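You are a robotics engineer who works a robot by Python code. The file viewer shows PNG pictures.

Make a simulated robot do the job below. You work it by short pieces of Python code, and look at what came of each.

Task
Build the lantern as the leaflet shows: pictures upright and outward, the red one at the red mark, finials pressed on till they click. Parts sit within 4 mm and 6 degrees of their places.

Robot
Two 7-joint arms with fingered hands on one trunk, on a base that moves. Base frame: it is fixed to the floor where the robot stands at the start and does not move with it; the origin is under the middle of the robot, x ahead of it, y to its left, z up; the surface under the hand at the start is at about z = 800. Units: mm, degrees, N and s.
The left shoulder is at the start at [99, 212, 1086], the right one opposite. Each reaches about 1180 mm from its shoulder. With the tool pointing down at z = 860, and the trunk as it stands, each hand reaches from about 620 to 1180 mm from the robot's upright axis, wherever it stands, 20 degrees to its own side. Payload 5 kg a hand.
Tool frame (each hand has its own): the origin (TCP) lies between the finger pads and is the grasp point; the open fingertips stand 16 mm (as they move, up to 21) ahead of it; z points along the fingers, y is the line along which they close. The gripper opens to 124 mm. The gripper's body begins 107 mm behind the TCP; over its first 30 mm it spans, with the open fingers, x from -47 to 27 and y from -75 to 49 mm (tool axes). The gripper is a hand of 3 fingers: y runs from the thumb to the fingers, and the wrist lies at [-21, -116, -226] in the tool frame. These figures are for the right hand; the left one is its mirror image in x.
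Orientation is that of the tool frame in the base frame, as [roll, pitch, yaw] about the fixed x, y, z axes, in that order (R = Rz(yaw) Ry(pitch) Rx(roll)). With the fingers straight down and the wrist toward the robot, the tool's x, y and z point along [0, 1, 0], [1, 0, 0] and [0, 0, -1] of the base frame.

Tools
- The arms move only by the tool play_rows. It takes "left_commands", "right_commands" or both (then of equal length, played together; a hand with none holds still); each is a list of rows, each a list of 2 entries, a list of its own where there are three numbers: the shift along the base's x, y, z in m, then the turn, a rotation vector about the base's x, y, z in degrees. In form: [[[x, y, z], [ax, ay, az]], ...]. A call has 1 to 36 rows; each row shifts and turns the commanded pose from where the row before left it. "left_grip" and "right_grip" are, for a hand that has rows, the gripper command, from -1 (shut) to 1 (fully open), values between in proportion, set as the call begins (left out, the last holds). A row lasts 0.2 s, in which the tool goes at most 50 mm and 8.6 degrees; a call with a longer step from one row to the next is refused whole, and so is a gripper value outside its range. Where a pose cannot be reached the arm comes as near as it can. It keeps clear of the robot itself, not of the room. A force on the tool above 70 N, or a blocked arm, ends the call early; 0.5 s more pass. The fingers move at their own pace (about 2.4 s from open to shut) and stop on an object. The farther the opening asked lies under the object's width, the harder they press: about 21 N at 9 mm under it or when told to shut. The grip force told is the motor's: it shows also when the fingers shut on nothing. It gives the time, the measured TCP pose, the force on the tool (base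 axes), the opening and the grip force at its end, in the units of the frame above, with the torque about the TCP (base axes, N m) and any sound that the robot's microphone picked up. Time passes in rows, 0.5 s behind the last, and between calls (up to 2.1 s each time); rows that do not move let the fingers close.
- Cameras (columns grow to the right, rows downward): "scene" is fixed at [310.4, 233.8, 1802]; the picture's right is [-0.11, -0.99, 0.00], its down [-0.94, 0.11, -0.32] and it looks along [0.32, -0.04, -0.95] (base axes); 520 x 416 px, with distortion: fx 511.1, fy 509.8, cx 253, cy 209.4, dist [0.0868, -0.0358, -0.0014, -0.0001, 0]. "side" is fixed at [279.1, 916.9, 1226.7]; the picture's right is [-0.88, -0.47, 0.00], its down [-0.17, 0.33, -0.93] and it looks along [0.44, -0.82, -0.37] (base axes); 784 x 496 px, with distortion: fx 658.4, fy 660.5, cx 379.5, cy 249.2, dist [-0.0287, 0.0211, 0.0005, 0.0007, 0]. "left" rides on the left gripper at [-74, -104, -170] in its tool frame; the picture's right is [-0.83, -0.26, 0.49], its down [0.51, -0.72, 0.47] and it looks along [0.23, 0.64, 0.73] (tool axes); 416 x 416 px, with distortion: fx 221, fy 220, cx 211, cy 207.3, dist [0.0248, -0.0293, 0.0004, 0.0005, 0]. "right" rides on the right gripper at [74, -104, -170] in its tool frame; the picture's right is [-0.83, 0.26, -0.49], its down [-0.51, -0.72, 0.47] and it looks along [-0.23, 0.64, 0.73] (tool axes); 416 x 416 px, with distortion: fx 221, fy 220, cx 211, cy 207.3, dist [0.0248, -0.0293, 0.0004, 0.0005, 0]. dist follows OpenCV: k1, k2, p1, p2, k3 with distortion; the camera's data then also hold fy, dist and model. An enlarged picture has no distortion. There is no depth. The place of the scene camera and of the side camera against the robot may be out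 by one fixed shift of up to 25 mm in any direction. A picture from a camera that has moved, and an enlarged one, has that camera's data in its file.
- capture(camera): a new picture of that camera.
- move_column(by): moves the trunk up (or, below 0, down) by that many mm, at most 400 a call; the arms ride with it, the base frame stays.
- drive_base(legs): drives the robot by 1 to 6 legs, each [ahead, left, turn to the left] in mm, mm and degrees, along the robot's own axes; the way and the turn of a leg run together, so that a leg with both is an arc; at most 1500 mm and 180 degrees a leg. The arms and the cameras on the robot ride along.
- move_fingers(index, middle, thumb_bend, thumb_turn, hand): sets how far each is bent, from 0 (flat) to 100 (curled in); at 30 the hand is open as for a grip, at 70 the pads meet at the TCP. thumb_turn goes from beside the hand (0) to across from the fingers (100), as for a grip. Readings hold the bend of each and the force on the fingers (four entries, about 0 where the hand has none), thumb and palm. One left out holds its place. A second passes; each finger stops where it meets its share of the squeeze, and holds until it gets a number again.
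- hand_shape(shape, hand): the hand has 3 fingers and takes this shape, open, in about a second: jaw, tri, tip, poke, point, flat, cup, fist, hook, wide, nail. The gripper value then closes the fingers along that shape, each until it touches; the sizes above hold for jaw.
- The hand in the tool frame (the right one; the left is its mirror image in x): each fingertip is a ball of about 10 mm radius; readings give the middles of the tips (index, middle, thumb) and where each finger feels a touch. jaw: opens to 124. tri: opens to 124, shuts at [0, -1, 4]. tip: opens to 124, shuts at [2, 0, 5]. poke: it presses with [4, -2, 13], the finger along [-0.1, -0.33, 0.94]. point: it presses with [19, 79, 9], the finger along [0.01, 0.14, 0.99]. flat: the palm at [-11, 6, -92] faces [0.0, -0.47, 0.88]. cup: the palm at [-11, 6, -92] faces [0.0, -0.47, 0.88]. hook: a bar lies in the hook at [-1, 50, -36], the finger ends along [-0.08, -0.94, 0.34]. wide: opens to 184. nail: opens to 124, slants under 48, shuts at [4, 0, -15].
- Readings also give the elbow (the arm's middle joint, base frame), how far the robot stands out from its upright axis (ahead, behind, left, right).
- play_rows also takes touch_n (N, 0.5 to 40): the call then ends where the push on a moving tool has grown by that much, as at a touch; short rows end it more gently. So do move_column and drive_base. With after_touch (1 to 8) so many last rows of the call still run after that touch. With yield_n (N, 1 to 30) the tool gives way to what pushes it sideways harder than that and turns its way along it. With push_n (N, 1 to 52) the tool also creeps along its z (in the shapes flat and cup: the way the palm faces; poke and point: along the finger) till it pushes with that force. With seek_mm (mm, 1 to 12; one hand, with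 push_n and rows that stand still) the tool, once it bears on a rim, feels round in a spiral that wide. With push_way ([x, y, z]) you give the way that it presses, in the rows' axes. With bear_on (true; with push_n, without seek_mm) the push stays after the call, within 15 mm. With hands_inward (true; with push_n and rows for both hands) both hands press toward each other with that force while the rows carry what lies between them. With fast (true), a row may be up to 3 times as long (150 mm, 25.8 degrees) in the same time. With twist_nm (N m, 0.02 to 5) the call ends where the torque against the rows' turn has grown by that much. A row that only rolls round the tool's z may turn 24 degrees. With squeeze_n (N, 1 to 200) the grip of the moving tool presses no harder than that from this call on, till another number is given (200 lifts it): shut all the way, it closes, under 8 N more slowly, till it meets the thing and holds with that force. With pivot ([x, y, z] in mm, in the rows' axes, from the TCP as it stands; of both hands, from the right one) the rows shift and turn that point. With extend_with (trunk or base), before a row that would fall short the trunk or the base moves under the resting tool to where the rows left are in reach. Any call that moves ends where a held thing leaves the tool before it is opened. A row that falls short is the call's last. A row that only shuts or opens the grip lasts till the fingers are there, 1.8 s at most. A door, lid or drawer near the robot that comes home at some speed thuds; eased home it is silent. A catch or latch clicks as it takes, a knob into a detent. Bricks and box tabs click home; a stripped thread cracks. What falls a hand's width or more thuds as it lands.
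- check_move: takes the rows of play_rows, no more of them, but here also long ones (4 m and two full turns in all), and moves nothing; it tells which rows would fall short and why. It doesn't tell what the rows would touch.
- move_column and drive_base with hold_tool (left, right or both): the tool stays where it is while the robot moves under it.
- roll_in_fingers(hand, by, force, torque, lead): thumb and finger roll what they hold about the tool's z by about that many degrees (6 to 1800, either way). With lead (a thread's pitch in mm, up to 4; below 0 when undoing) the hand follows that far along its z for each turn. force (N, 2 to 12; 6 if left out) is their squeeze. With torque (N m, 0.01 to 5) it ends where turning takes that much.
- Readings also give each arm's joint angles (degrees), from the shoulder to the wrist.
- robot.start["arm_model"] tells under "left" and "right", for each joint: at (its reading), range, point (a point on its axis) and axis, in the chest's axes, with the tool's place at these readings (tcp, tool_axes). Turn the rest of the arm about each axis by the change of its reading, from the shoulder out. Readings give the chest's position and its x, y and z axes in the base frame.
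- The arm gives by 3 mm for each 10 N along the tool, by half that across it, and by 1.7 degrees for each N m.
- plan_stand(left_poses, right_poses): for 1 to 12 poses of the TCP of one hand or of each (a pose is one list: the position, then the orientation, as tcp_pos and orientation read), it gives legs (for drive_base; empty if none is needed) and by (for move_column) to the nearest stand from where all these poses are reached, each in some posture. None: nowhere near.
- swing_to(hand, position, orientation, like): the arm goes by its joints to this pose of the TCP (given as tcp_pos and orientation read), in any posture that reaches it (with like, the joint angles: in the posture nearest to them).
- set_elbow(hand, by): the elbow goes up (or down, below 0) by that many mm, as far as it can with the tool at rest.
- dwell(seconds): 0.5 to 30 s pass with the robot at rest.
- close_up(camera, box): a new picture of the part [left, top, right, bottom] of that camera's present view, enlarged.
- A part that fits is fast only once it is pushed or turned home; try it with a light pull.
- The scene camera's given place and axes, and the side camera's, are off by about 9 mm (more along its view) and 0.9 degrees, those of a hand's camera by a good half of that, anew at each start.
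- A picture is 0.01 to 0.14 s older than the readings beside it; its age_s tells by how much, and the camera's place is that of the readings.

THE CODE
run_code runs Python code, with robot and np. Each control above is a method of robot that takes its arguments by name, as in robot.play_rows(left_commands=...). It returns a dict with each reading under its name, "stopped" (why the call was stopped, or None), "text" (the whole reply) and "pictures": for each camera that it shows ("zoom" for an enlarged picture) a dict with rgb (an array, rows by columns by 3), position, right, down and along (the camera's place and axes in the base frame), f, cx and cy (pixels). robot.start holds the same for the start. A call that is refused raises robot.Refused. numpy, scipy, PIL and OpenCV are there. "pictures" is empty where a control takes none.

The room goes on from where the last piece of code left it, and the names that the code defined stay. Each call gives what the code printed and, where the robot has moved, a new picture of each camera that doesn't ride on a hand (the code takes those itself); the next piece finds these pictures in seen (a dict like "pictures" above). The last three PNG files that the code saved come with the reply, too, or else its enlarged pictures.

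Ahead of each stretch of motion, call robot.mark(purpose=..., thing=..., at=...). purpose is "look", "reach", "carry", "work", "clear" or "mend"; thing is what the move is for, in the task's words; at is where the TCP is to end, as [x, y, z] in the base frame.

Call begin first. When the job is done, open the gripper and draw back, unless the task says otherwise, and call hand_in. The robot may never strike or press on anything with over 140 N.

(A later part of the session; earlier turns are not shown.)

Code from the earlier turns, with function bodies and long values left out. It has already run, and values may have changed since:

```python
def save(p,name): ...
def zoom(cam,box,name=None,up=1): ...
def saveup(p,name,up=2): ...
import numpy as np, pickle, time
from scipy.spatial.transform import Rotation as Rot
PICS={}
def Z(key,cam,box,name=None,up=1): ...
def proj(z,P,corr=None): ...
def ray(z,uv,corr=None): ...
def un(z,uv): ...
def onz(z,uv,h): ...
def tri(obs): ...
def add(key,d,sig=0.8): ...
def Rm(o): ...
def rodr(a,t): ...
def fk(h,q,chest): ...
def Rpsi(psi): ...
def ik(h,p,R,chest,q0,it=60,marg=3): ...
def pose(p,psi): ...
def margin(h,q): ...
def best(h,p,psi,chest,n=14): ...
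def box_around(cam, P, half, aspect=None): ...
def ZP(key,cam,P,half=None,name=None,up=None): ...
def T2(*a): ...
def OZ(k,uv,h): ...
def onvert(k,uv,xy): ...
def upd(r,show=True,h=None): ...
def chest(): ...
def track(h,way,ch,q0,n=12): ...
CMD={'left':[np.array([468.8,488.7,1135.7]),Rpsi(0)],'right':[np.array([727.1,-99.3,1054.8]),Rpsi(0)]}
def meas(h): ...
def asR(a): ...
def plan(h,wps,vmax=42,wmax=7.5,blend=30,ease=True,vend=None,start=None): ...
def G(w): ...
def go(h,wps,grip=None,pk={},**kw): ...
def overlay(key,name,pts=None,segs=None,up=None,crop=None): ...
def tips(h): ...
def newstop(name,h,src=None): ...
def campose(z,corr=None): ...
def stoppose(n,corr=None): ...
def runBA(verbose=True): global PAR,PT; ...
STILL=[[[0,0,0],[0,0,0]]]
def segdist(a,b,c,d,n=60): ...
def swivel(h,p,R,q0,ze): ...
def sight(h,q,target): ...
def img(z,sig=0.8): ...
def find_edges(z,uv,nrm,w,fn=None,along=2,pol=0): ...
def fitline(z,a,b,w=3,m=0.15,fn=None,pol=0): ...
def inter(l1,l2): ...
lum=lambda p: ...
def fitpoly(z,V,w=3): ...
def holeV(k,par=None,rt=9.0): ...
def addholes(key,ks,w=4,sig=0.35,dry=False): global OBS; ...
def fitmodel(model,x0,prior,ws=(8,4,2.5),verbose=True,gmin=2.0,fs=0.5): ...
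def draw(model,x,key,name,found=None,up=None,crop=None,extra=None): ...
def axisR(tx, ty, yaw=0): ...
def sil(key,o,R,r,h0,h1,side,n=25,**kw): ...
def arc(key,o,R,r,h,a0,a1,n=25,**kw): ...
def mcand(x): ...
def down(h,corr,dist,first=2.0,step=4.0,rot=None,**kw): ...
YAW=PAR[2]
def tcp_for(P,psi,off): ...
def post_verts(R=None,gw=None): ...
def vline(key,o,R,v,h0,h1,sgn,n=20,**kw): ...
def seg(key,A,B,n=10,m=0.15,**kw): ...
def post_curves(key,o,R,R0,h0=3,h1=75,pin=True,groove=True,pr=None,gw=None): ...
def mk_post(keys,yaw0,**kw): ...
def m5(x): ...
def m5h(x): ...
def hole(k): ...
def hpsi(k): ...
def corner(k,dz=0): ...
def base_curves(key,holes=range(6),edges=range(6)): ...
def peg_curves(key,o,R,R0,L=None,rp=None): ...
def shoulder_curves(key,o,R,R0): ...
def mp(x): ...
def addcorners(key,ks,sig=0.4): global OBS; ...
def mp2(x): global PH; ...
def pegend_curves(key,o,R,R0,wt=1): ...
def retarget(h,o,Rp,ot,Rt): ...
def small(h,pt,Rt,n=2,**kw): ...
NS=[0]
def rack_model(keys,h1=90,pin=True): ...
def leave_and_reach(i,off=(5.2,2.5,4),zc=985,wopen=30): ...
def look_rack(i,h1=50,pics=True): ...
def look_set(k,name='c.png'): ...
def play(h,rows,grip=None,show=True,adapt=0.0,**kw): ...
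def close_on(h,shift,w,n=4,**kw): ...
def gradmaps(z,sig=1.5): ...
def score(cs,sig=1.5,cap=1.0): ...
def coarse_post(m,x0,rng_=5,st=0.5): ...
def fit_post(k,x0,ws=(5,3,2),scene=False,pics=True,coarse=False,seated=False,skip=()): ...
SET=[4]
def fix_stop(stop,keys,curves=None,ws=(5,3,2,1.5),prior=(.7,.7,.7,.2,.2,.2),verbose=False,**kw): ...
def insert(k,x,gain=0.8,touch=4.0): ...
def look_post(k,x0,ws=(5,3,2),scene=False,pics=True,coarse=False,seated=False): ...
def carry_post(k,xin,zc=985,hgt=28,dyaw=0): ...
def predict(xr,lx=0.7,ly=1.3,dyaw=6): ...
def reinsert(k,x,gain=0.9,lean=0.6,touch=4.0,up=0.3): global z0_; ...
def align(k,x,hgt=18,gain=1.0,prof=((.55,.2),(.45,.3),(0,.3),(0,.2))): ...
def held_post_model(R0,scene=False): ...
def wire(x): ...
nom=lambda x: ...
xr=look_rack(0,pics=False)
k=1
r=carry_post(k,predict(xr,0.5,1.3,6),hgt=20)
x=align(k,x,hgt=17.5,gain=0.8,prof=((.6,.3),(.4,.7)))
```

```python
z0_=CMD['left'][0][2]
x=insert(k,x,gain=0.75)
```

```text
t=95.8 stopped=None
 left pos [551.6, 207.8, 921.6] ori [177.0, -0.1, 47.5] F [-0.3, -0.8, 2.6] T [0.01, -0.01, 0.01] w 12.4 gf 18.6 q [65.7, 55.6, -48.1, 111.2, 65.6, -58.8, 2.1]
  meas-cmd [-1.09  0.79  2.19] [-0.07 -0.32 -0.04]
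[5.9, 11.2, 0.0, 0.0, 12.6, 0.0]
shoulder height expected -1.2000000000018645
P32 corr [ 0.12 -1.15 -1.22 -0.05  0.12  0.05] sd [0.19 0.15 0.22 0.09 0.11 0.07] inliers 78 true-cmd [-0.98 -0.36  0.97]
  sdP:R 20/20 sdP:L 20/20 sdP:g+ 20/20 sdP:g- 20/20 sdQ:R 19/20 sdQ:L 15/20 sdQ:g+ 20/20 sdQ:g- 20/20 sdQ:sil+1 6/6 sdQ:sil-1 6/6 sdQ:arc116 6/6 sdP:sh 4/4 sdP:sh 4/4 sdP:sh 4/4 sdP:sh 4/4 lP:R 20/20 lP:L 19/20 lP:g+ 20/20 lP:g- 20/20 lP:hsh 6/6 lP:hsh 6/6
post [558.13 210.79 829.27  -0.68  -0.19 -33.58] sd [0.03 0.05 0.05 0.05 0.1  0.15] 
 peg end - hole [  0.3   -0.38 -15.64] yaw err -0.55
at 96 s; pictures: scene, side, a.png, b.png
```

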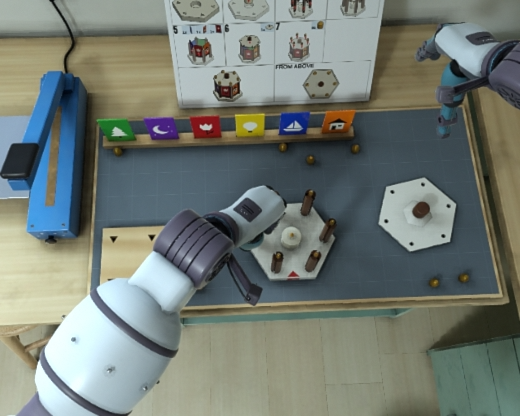

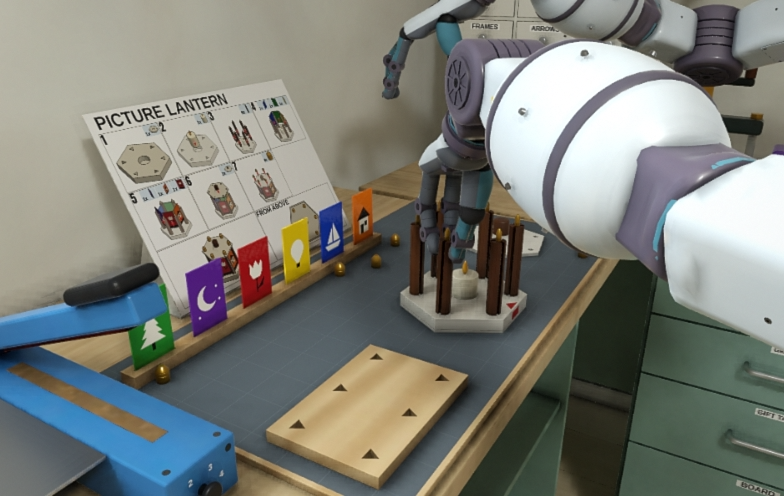

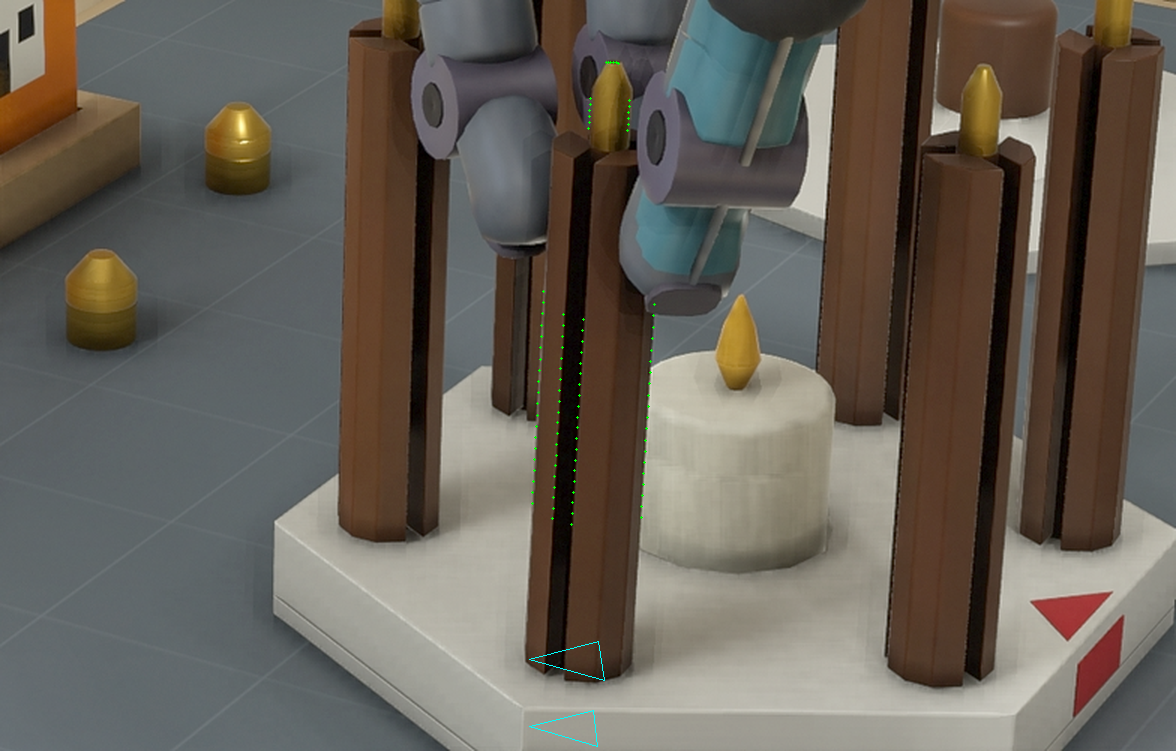

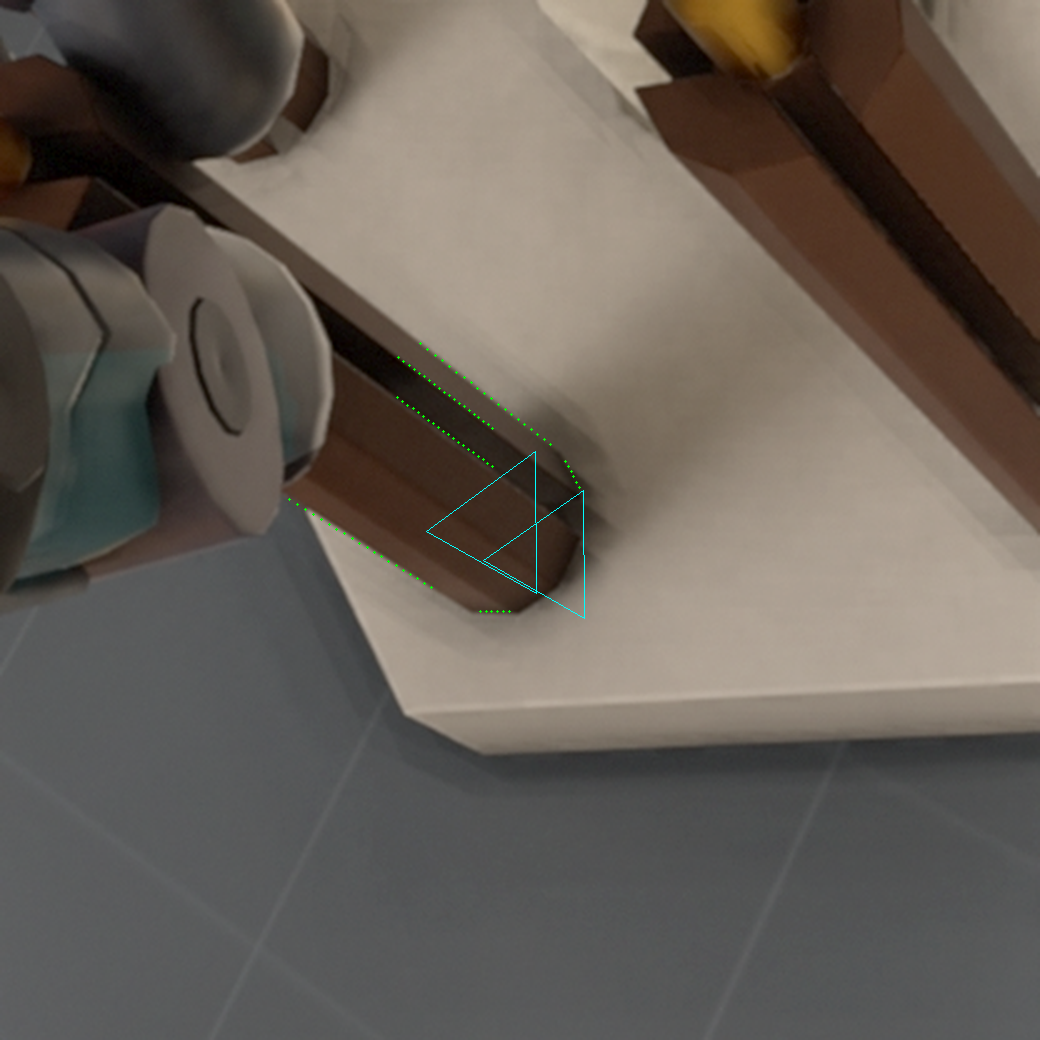

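```python
SET.append(1)
PW,PTH,PHT=57.2,3.0,100.0
# panel frame: origin bottom middle, x = away from the picture side (like tool y), y = along the width, z up
def box_curves(key,o,R,R0,o0,dims=None,parts='LRBT',zr=(3,97),yr=0.42,n=20,wt=1):
    W,T,H=dims or (PW,PTH,PHT); c=(campose(PICS[key])[0]-o0)@R0; out=[]
    vx={s:(s*c[0]>T/2) for s in(1,-1)}; vy={s:(s*c[1]>W/2) for s in(1,-1)}; vz={1:c[2]>H,-1:c[2]<0}
    for sx in(1,-1):
        for sy in(1,-1):
            nm='L' if sy>0 else 'R'
            if vx[sx]!=vy[sy] and nm in parts:
                ins=0.12 if vy[sy] else 0.1
                out.append(seg(key,o+R@[sx*(T/2-ins),sy*(W/2-ins),zr[0]],o+R@[sx*(T/2-ins),sy*(W/2-ins),zr[1]],n,0,nm=nm,wt=wt))
        for sz in(1,-1):
            nm='T' if sz>0 else 'B'
            if vx[sx]!=vz[sz] and nm in parts:
                zz=H-.1 if sz>0 else .1
                out.append(seg(key,o+R@[sx*(T/2-.1),-W*yr,zz],o+R@[sx*(T/2-.1),W*yr,zz],n,0,nm=nm,wt=wt))
    return out
PAN={}
names={'green':'g','purple':'v','red':'r','yellow':'y','blue':'u','orange':'o'}
def fit_rack_panel(c,free=False,name=None,cams=('side','scene')):
    a=names[c]; mid=(PT[a+'R']+PT[a+'L'])/2 if a+'L' in PT else PT['gR']+np.array([1.5,28.6,0])
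    x0=np.array([mid[0]+1.5,mid[1],809.2,0,0,YAW,PW,PTH,PHT]); keys=[]
    for cam in cams: ZP(cam[:2]+'K',cam,[mid[0],mid[1],868],half={'side':70,'scene':43}[cam]); keys.append(cam[:2]+'K')
    R0=axisR(0,0,YAW)
    m=lambda x: sum([box_curves(k,x[:3],axisR(*x[3:6]),R0,x0[:3],x[6:9],'LRT',(18,97)) for k in keys],[])
    x,sd,f=fitmodel(m,x0,[2,2,.01,1,.5,2]+([1,.5,1] if free else [.001,.001,.5]),ws=(6,4,2.5),verbose=free)
    print(c,x,sd if free else ''); PAN[c]=x
    if name: draw(m,x,keys[0],name)
    return x
x=fit_rack_panel('blue',True,'a.png'); x=fit_rack_panel('red',True,'b.png'); x=fit_rack_panel('yellow',True)
```

```text
Traceback (most recent call last):
  File "code69", line 28, in fit_rack_panel
    x,sd,f=fitmodel(m,x0,[2,2,.01,1,.5,2]+([1,.5,1] if free else [.001,.001,.5]),ws=(6,4,2.5),verbose=free)
           ~~~~~~~~^^^^^^^^^^^^^^^^^^^^^^^^^^^^^^^^^^^^^^^^^^^^^^^^^^^^^^^^^^^^^^^^^^^^^^^^^^^^^^^^^^^^^^^^
  File "code25", line 6, in fitmodel
    cs=model(x); found=[]
  File "code69", line 27, in <lambda>
    m=lambda x: sum([box_curves(k,x[:3],axisR(*x[3:6]),R0,x0[:3],x[6:9],'LRT',(18,97)) for k in keys],[])
                     ~~~~~~~~~~^^^^^^^^^^^^^^^^^^^^^^^^^^^^^^^^^^^^^^^^^^^^^^^^^^^^^^^
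  File "code69", line 6, in box_curves
    W,T,H=dims or (PW,PTH,PHT); c=(campose(PICS[key])[0]-o0)@R0; out=[]
          ^^^^^^^^^^^^^^^^^^^^
ValueError: The truth value of an array with more than one element is ambiguous. Use a.any() or a.all()
at 96 s; pictures: 349_zoom.png, 350_zoom.png
```

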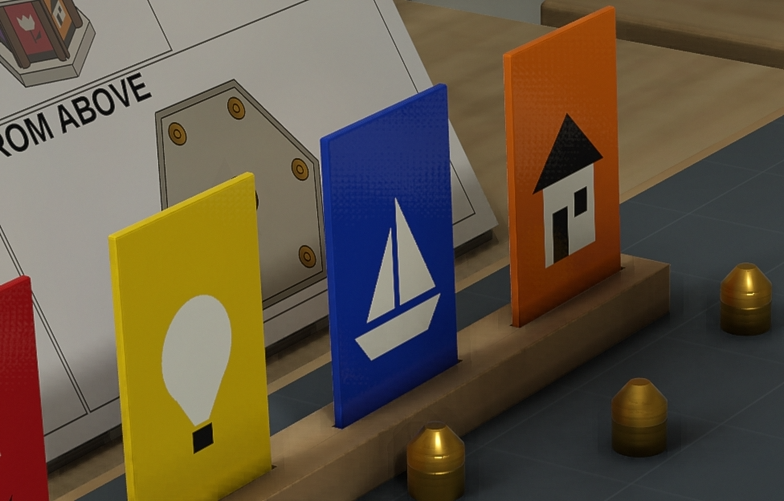

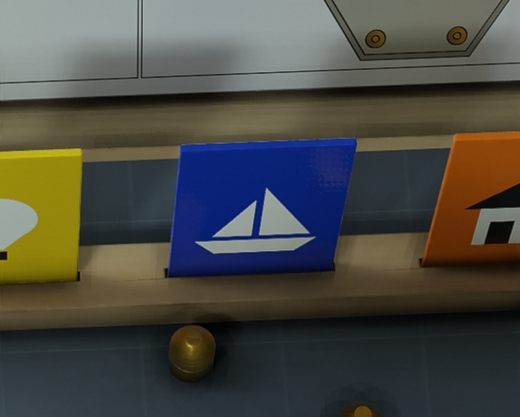

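```python
def box_curves(key,o,R,R0,o0,dims=None,parts='LRBT',zr=(3,97),yr=0.42,n=20,wt=1):
    W,T,H=(PW,PTH,PHT) if dims is None else dims; c=(campose(PICS[key])[0]-o0)@R0; out=[]
    vx={s:(s*c[0]>1.5) for s in(1,-1)}; vy={s:(s*c[1]>28.6) for s in(1,-1)}; vz={1:c[2]>100,-1:c[2]<0}
    for sx in(1,-1):
        for sy in(1,-1):
            nm='L' if sy>0 else 'R'
            if vx[sx]!=vy[sy] and nm in parts:
                ins=0.1
                out.append(seg(key,o+R@[sx*(T/2-ins),sy*(W/2-ins),zr[0]],o+R@[sx*(T/2-ins),sy*(W/2-ins),zr[1]],n,0,nm=nm,wt=wt))
        for sz in(1,-1):
            nm='T' if sz>0 else 'B'
            if vx[sx]!=vz[sz] and nm in parts:
                zz=H-.1 if sz>0 else .1
                out.append(seg(key,o+R@[sx*(T/2-.1),-W*yr,zz],o+R@[sx*(T/2-.1),W*yr,zz],n,0,nm=nm,wt=wt))
    return out
x=fit_rack_panel('blue',True,'a.png'); x=fit_rack_panel('red',True,'b.png'); x=fit_rack_panel('yellow',True)
```

```text
siK L 20/20 in med 0.07
    siK T 20/20 in med -0.03
    siK R 20/20 in med 0.00
    scK L 15/20 in med -0.08
    scK T 20/20 in med 0.14
    scK R 18/20 in med 0.10
blue [788.84 112.58 809.2    1.17   0.2   -3.28  58.15   1.96 100.44] [0.11 0.12 0.01 0.09 0.09 0.14 0.09 0.14 0.06]
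    siK L 20/20 in med 0.07
    siK T 20/20 in med -0.07
    siK R 20/20 in med -0.01
    scK R 18/20 in med 0.04
    scK T 19/20 in med 0.30
    scK L 13/20 in med -0.31
red [798.37 292.76 809.2    1.17   0.14  -3.58  58.02   1.66 100.51] [0.09 0.08 0.01 0.08 0.07 0.12 0.09 0.15 0.06]
    siK L 20/20 in med 0.07
    siK T 20/20 in med -0.12
    siK R 20/20 in med -0.00
    scK T 20/20 in med 0.10
    scK L 19/20 in med -0.04
    scK R 19/20 in med -0.02
yellow [793.6  202.69 809.2    1.19   0.1   -3.16  58.26   2.05 100.46] [0.1  0.1  0.01 0.08 0.08 0.12 0.07 0.13 0.06]
at 96 s; pictures: a.png, b.png
```

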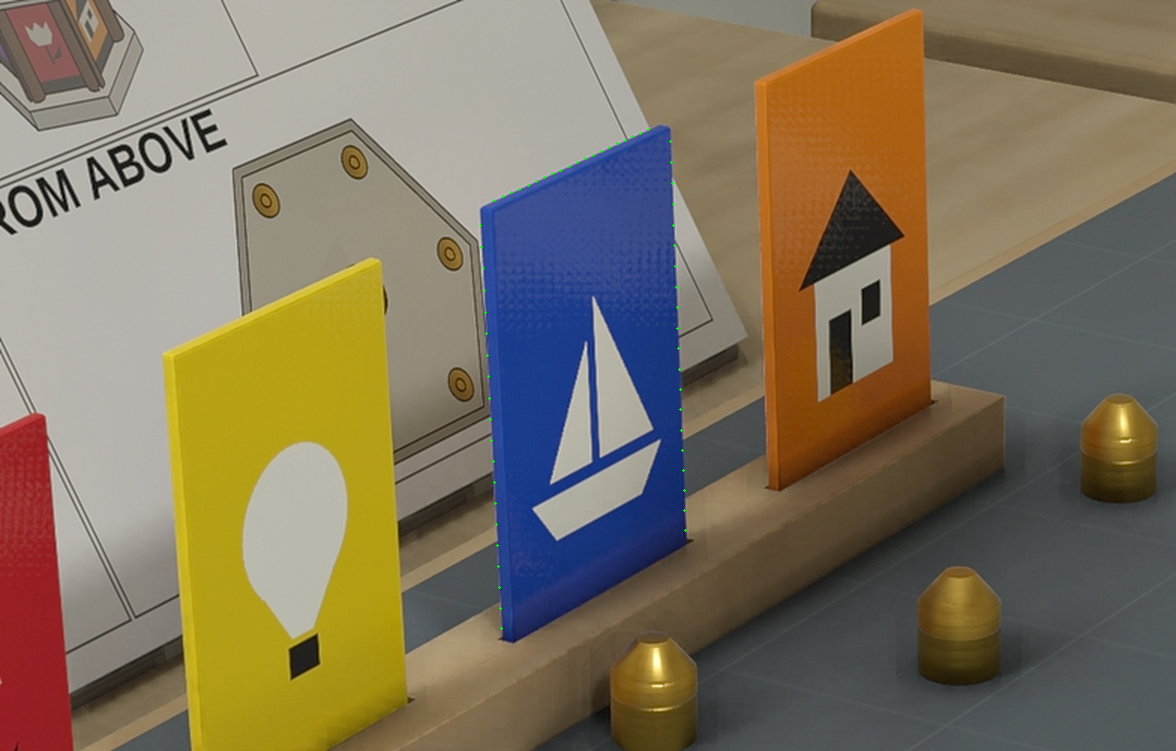

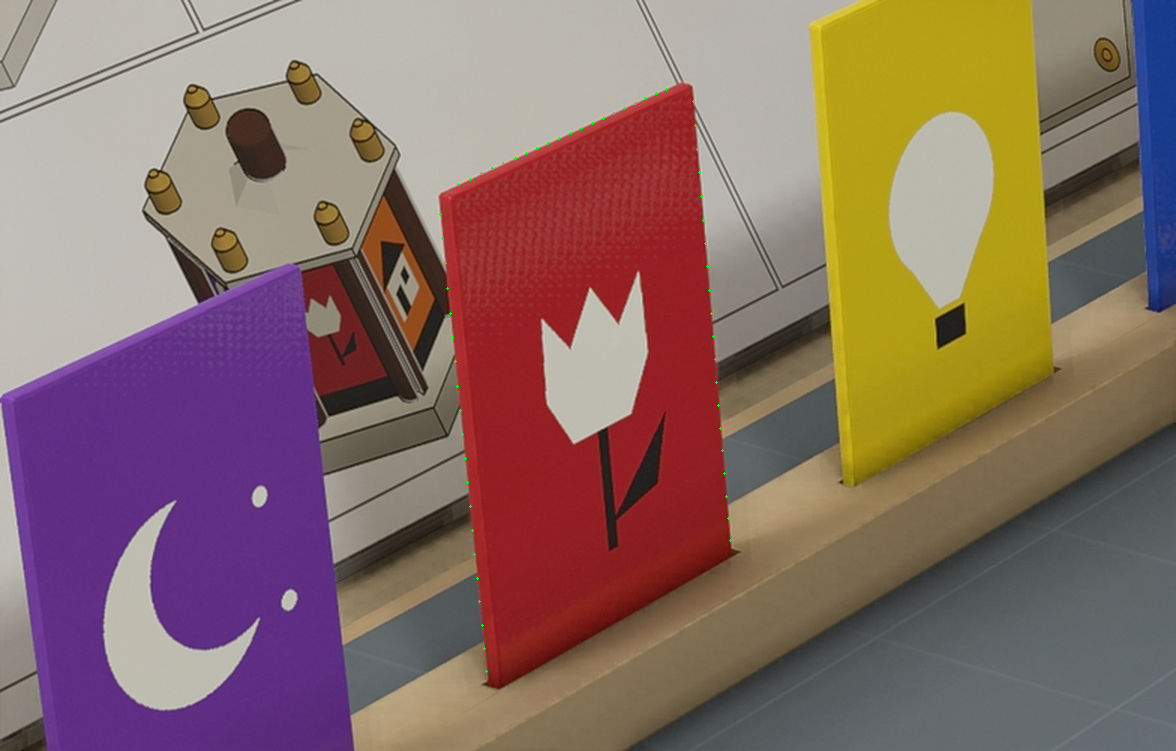

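```python
PW,PTH,PHT=58.15,2.2,100.0
for c in ('blue','yellow','red','purple','orange'): fit_rack_panel(c)
def panel_grasp(c,h):
    x=PAN[c]; P=np.array([x[0]+0.2,x[1],809.2+x[8]-10]); return tcp_for(P,YAW,[3.65 if h=='left' else -3.65,-0.3,4])
g=panel_grasp('blue','left'); print(g)
c,R=CMD['left']; robot.mark(purpose='clear',thing='post',at=[c[0],c[1],990])
play('left',STILL,grip=G(28),show=False)
robot.mark(purpose='reach',thing='blue picture panel',at=g.tolist())
r=go('left',[([c[0],c[1],995],R),([g[0]-15,g[1]+6,985],YAW),([g[0],g[1],950],YAW),(g,YAW)],pk=dict(blend=25))
print(r['left_fingertips'])
newstop('B1','left')
ZP('sdK','side',g,half=70,name='a.png'); ZP('lK','left',g+[0,0,-20],half=70,name='b.png'); PICS['lK']['stop']='B1'
```

```text
blue [788.85 112.62 809.2    1.13   0.18  -3.07  58.15   2.2  100.39] 
yellow [793.61 202.71 809.2    1.16   0.11  -3.12  58.15   2.2  100.43] 
red [798.28 292.93 809.2    1.15   0.06  -2.97  58.15   2.2  100.41] 
purple [803.18 382.83 809.2    1.09   0.14  -3.01  58.15   2.2  100.49] 
orange [784.14  22.47 809.2    1.21   0.09  -3.22  58.15   2.2  100.41] 
[789.16 108.96 903.59]
t=100.2 stopped=None
 left pos [789.2, 108.9, 906.3] ori [-179.8, -0.2, 86.8] F [0.0, -0.4, -0.7] T [0.0, 0.04, 0.01] w 28.2 gf 0.0 q [82.1, 24.8, -55.6, 74.9, 35.6, -70.1, 37.3]
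  meas-cmd [ 0.04 -0.06  2.71] [ 0.21  0.19 -0.19]
[[-8.4, 22.7, 4.6], [15.1, 24.1, 5.3], [-0.8, -24.9, 4.4]]
at 100 s; pictures: scene, side, a.png, b.png
```

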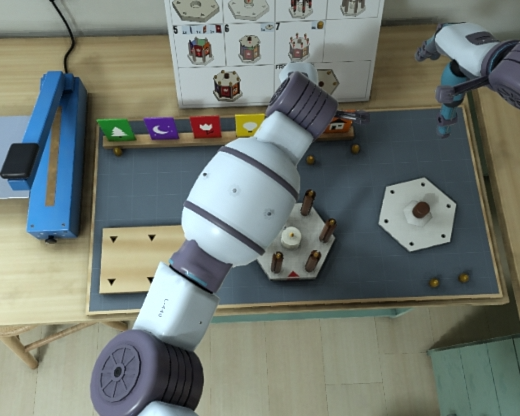

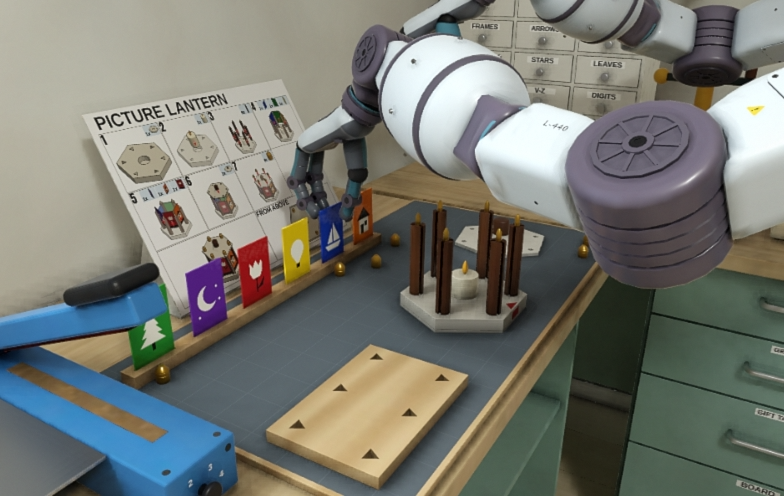

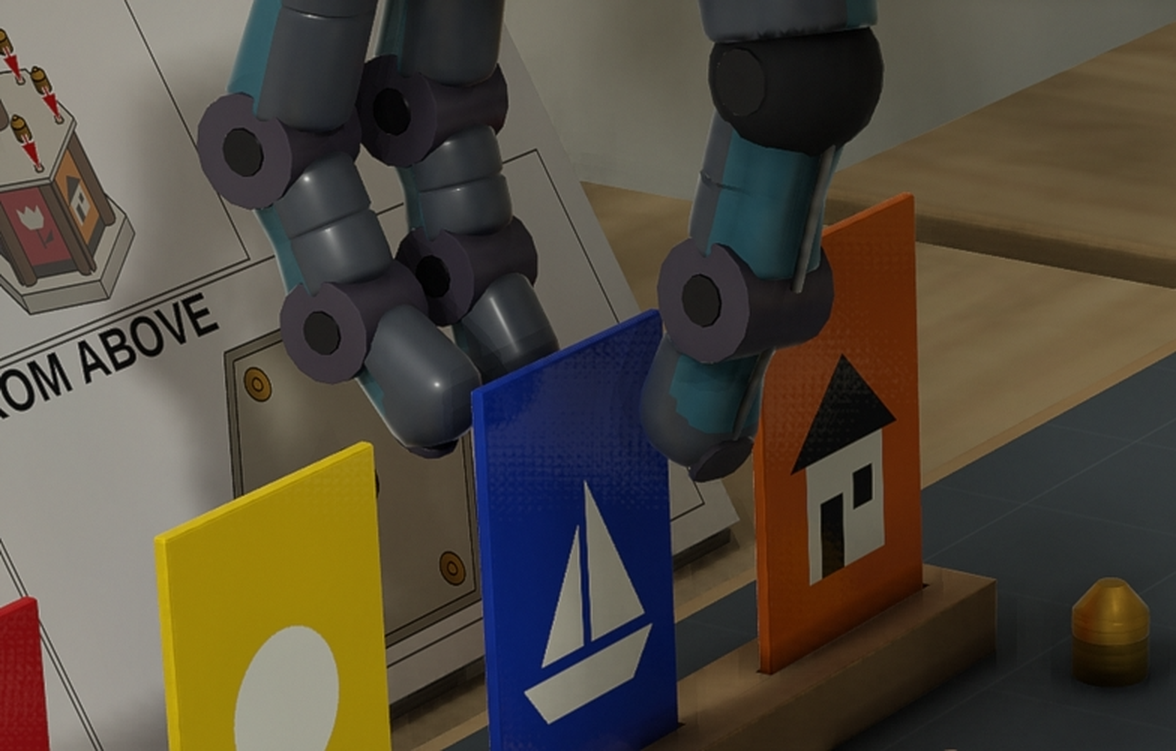

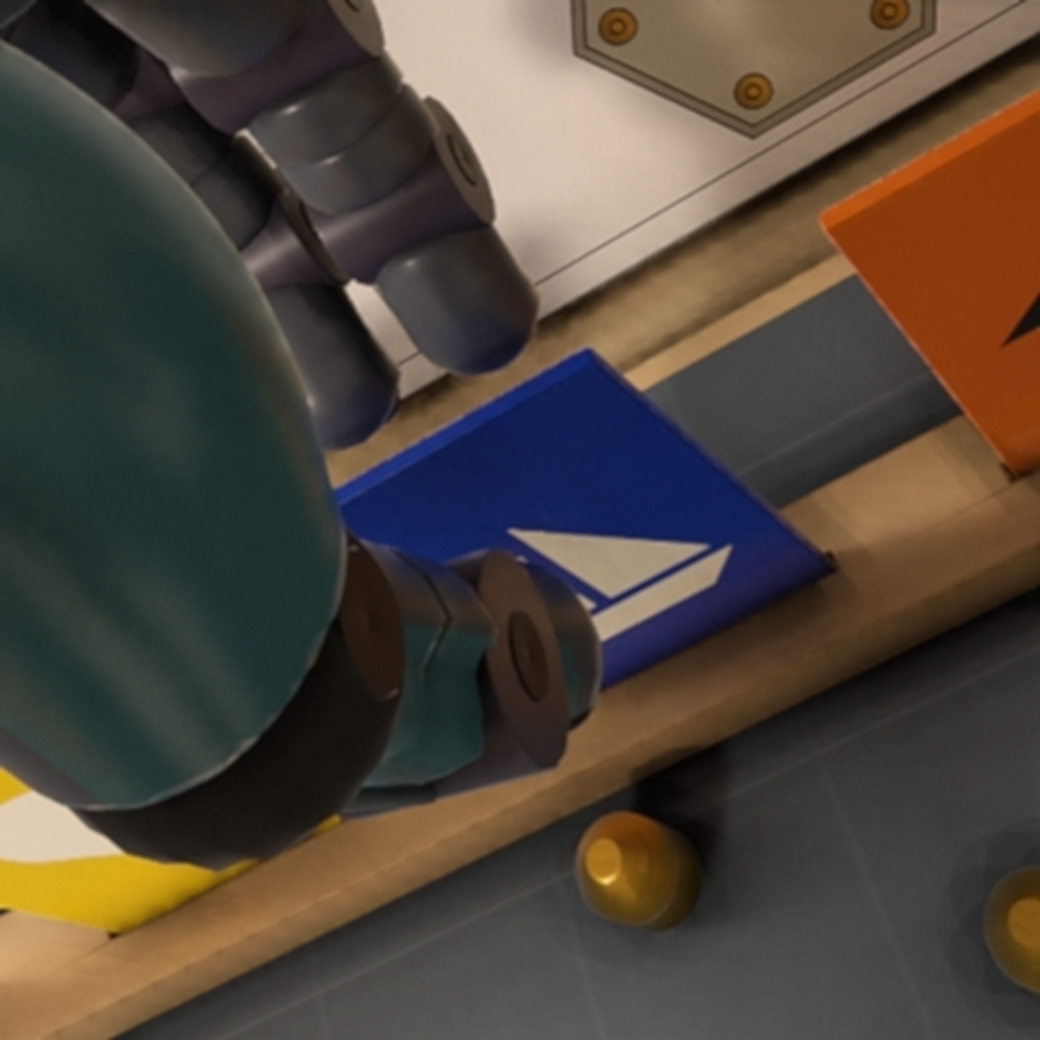

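```python
CMD['left'][0]=CMD['left'][0]+np.array([0,0,1.6])
r=close_on('left',[0,0,-2.0],0,n=6)
newstop('B2','left')
def look_rack_panel(c,h,stop):
    x0=PAN[c]; ZP('sdK','side',[x0[0],x0[1],868],half=70); ZP('lK',h,[x0[0],x0[1],875],half=70); PICS['lK']['stop']=stop
    R0=axisR(0,0,YAW)
    m=lambda x: box_curves('sdK',x[:3],axisR(*x[3:6]),R0,x0[:3],None,'LR',(18,85))+box_curves('lK',x[:3],axisR(*x[3:6]),R0,x0[:3],None,'R' if h=='left' else 'L',(18,97),wt=.3)
    x,sd,f=fitmodel(m,[*x0[:2],809.6,0,0,YAW],[.3,.3,.01,2,.3,1.5],ws=(8,4,2.5),verbose=False); print(c,x)
    draw(m,x,'sdK','a.png'); draw(m,x,'lK','b.png'); return x
xr=look_rack_panel('blue','left','B2')
```

```text
t=102.0 stopped=None
 left pos [790.7, 109.2, 902.4] ori [-179.8, -0.2, 86.8] F [0.5, -0.2, 0.0] T [0.02, -0.03, 0.01] w 0.3 gf 21.2 q [81.9, 24.8, -55.7, 74.8, 35.5, -69.8, 37.3]
  meas-cmd [ 1.54  0.24 -0.79] [ 0.21  0.19 -0.19]
[[-8.1, 6.9, 5.5], [14.6, 7.1, 5.0], [-0.3, -11.7, 3.1]] [11.4, 6.6, 0.0, 0.0, 17.7, 0.0] [[-7.8, 0.2, 5.6], [15.3, -0.4, 5.4], [-0.1, -2.7, 2.0]]
blue [788.1  113.22 809.6    0.35   0.31  -2.52]
at 102 s; pictures: scene, side, a.png, b.png
```

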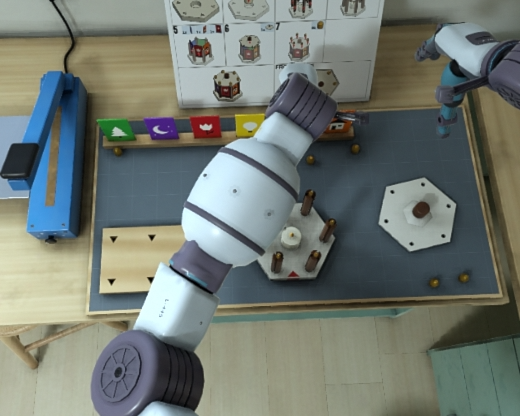

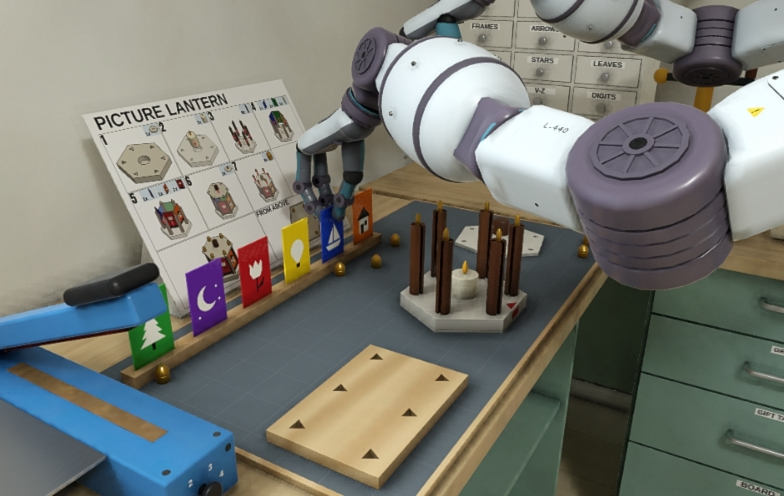

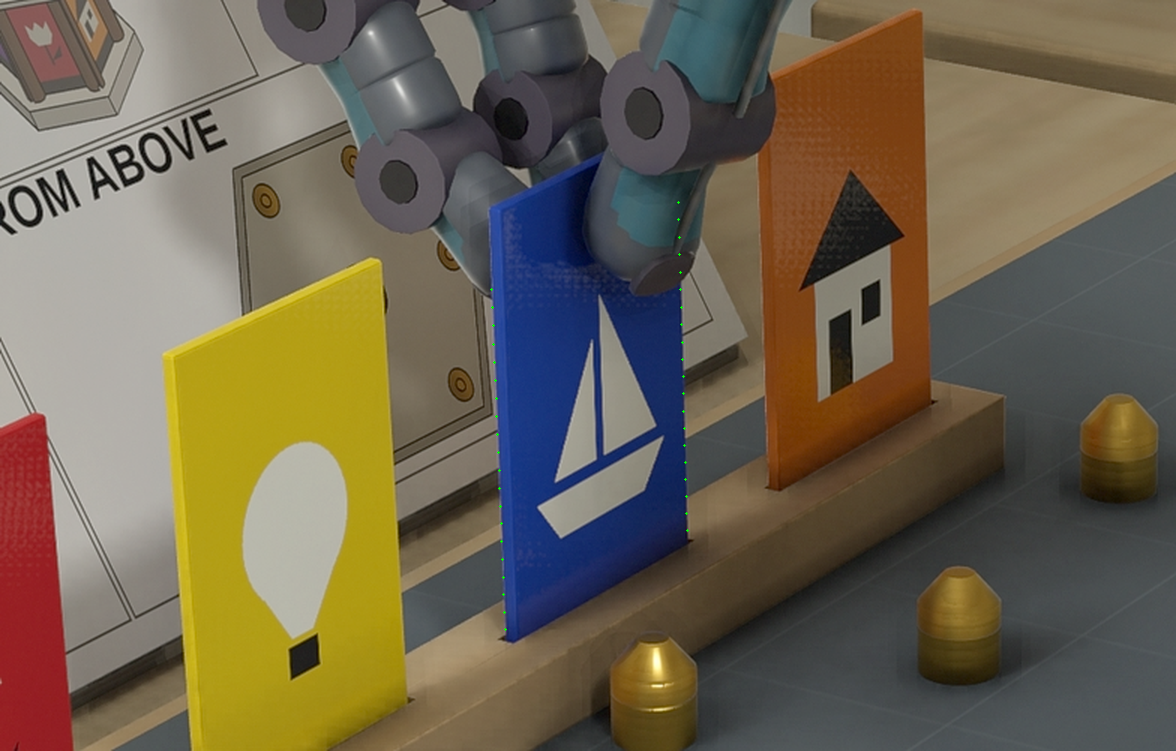

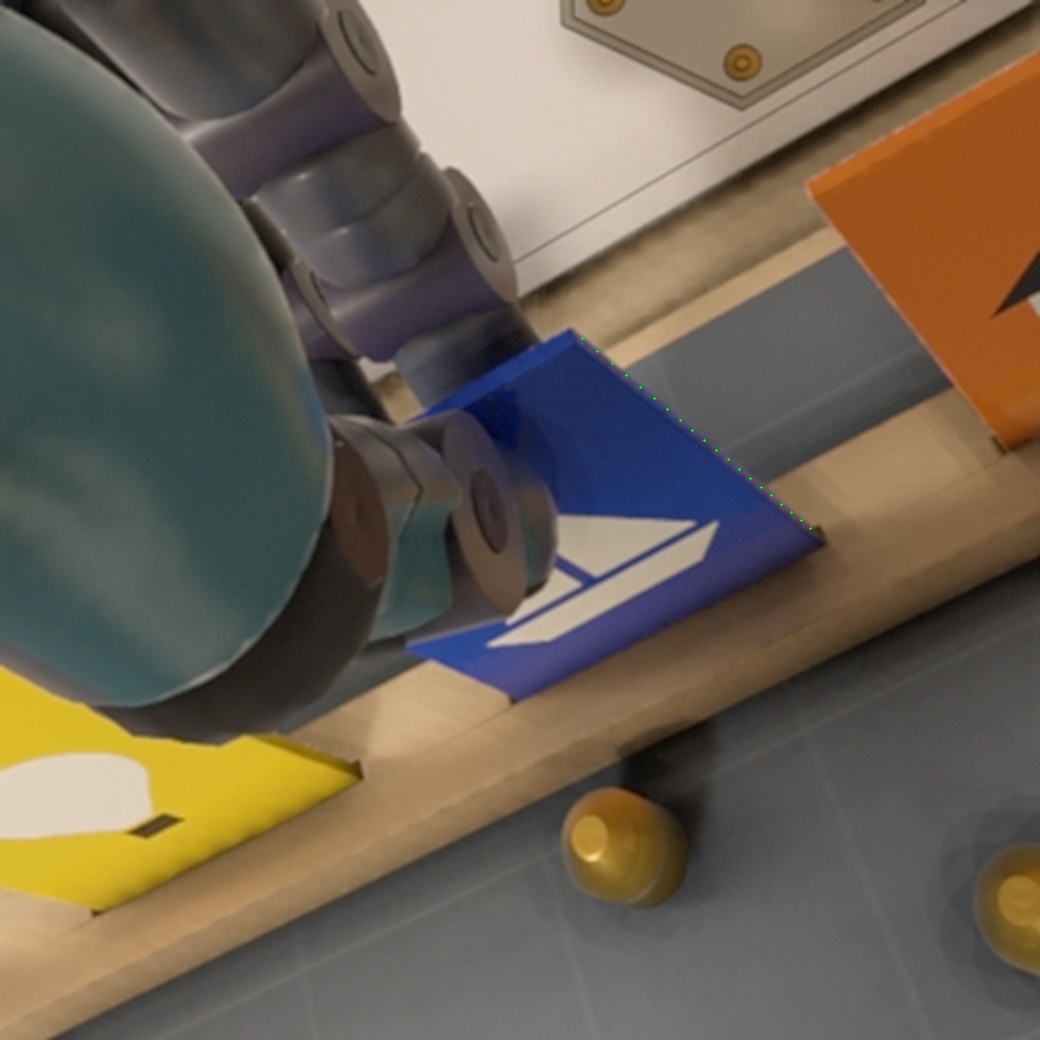

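```python
SLOT={'green':(5,0,-180),'blue':(0,1,-120),'purple':(1,2,-60),'red':(2,3,0),'orange':(3,4,60),'yellow':(4,5,120)}
POST={k:np.array([*hole(k),0,0,hpsi(k)]) for k in range(6)}
def slot(c,z):
    a,b,d=SLOT[c]; P=[POST[k][:3]+axisR(*POST[k][3:6])@[0,0,min(max(z-PAR[3],0),100)] for k in(a,b)]; o=(P[0]+P[1])/2; o[2]=z
    v=P[1]-P[0]; yaw=np.degrees(np.arctan2(v[1],v[0]))+90; yaw=YAW+d+((yaw-YAW-d+180)%360-180)
    return o,yaw
def carry_panel(c,h,xin,zb=952,zc=1066,mids=None,dry=False):
    p,R=CMD[h]; Rp=axisR(*xin[3:6]); o=R.T@(np.array(xin[:3])-p); Rrel=R.T@Rp
    ot,yaw=slot(c,zb); Rt=axisR(0,0,yaw)@Rrel.T; pt=ot-Rt@o; d=SLOT[c][2]
    A=p+[0,0,35]; B=np.array([p[0]-30,p[1]+(pt[1]-p[1])*0.1,1025]); C=np.array([pt[0],pt[1],zc])
    RB=Rot.from_rotvec([0,0,d*0.08],degrees=True).as_matrix()@R; RM=Rot.from_rotvec([0,0,d*0.54],degrees=True).as_matrix()@R
    M=(B+C)/2; M[2]=zc-6
    w=[(A,R),(B,RB),(M,RM),(C,Rt),(pt,Rt)]
    rows,Pk,Rk=plan(h,w,blend=18,wmax=8.2)
    ck=robot.check_move(**{h+'_commands':rows}); print(len(rows),ck['text'][:300])
    if dry: return rows,Pk
    assert ck['text'].startswith('every row')
    robot.mark(purpose='carry',thing=c+' picture panel',at=(pt-[0,0,zb-PAR[3]]).tolist())
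    return play(h,rows)
print(slot('blue',952))
rows,Pk=carry_panel('blue','left',xr,dry=True); print(Pk)
```

```text
(array([585.73, 193.21, 952.  ]), np.float64(-123.02399638086685))
20 every row is in reach
left fingertips at the last pose, as now bent (base frame): [[571.0, 194.0, 1039.0], [590.0, 182.0, 1040.0], [588.0, 205.0, 1041.0]]
[[ 789.16  108.96  903.19]
 [ 789.16  108.96  917.36]
 [ 786.51  109.72  945.45]
 [ 773.46  113.48  983.61]
 [ 759.86  117.47 1021.53]
 [ 746.51  123.11 1029.98]
 [ 733.77  128.67 1034.99]
 [ 721.04  134.23 1040.01]
 [ 708.3   139.79 1045.02]
 [ 695.57  145.35 1050.04]
 [ 682.83  150.91 1055.05]
 [ 670.11  156.47 1059.76]
 [ 657.48  161.98 1060.86]
 [ 644.86  167.49 1061.71]
 [ 632.24  173.   1062.57]
 [ 619.62  178.51 1063.42]
 [ 607.    184.02 1064.27]
 [ 594.38  189.53 1065.12]
 [ 584.92  193.66 1065.68]
 [ 581.39  195.2  1053.67]
 [ 581.38  195.2  1045.57]]
at 102 s; pictures: scene, side
```

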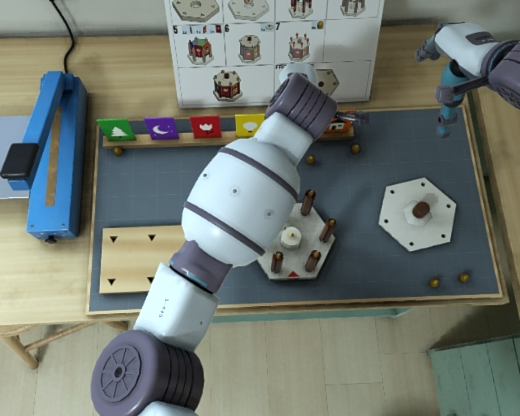

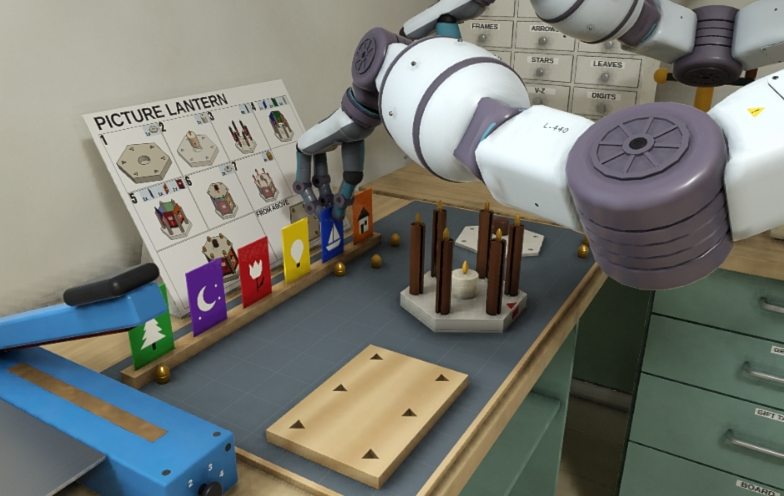

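```python
c='blue'; h='left'
r=carry_panel(c,h,xr); print(r['left_finger forces'],r['left_fingertips'],r['left_elbow'])
def shots(c,h,zb):
    NS[0]+=1; s=newstop('P%d'%(NS[0]+1),h); o,yaw=slot(c,zb)
    ZP('sdP','side',o+[0,0,5],half=65); ZP('sdQ','side',o+[0,0,50],half=90); ZP('scP','scene',o+[0,0,20])
    ZP('lP',h,o+[0,0,15],half=65); ZP('lW',h,[*PAR[:2],870],half=100); PICS['lP']['stop']=PICS['lW']['stop']=s
    return s
s=shots(c,h,952)
for k_,n_ in (('sdQ','a.png'),('lP','b.png'),('scP','c.png')): draw(nom,None,k_,n_)
```

```text
20 every row is in reach
left fingertips at the last pose, as now bent (base frame): [[571.0, 194.0, 1039.0], [590.0, 182.0, 1040.0], [588.0, 205.0, 1041.0]]
t=106.4 stopped=None
 left pos [583.2, 195.1, 1043.1] ori [179.8, -0.2, -33.4] F [-0.4, 0.5, -0.2] T [0.01, 0.01, 0.03] w 0.3 gf 20.8 q [89.0, 38.2, -52.0, 81.2, 105.6, -104.4, -79.2]
  meas-cmd [ 1.82 -0.1  -2.47] [0.18 0.03 0.11]
[11.7, 6.2, 0.1, 0.0, 17.8, 0.1] [[-7.0, 6.3, 5.1], [14.6, 7.1, 5.0], [-0.3, -11.7, 3.1]] [287.2, 484.9, 1144.7]
at 106 s; pictures: scene, side, a.png, b.png, c.png
```

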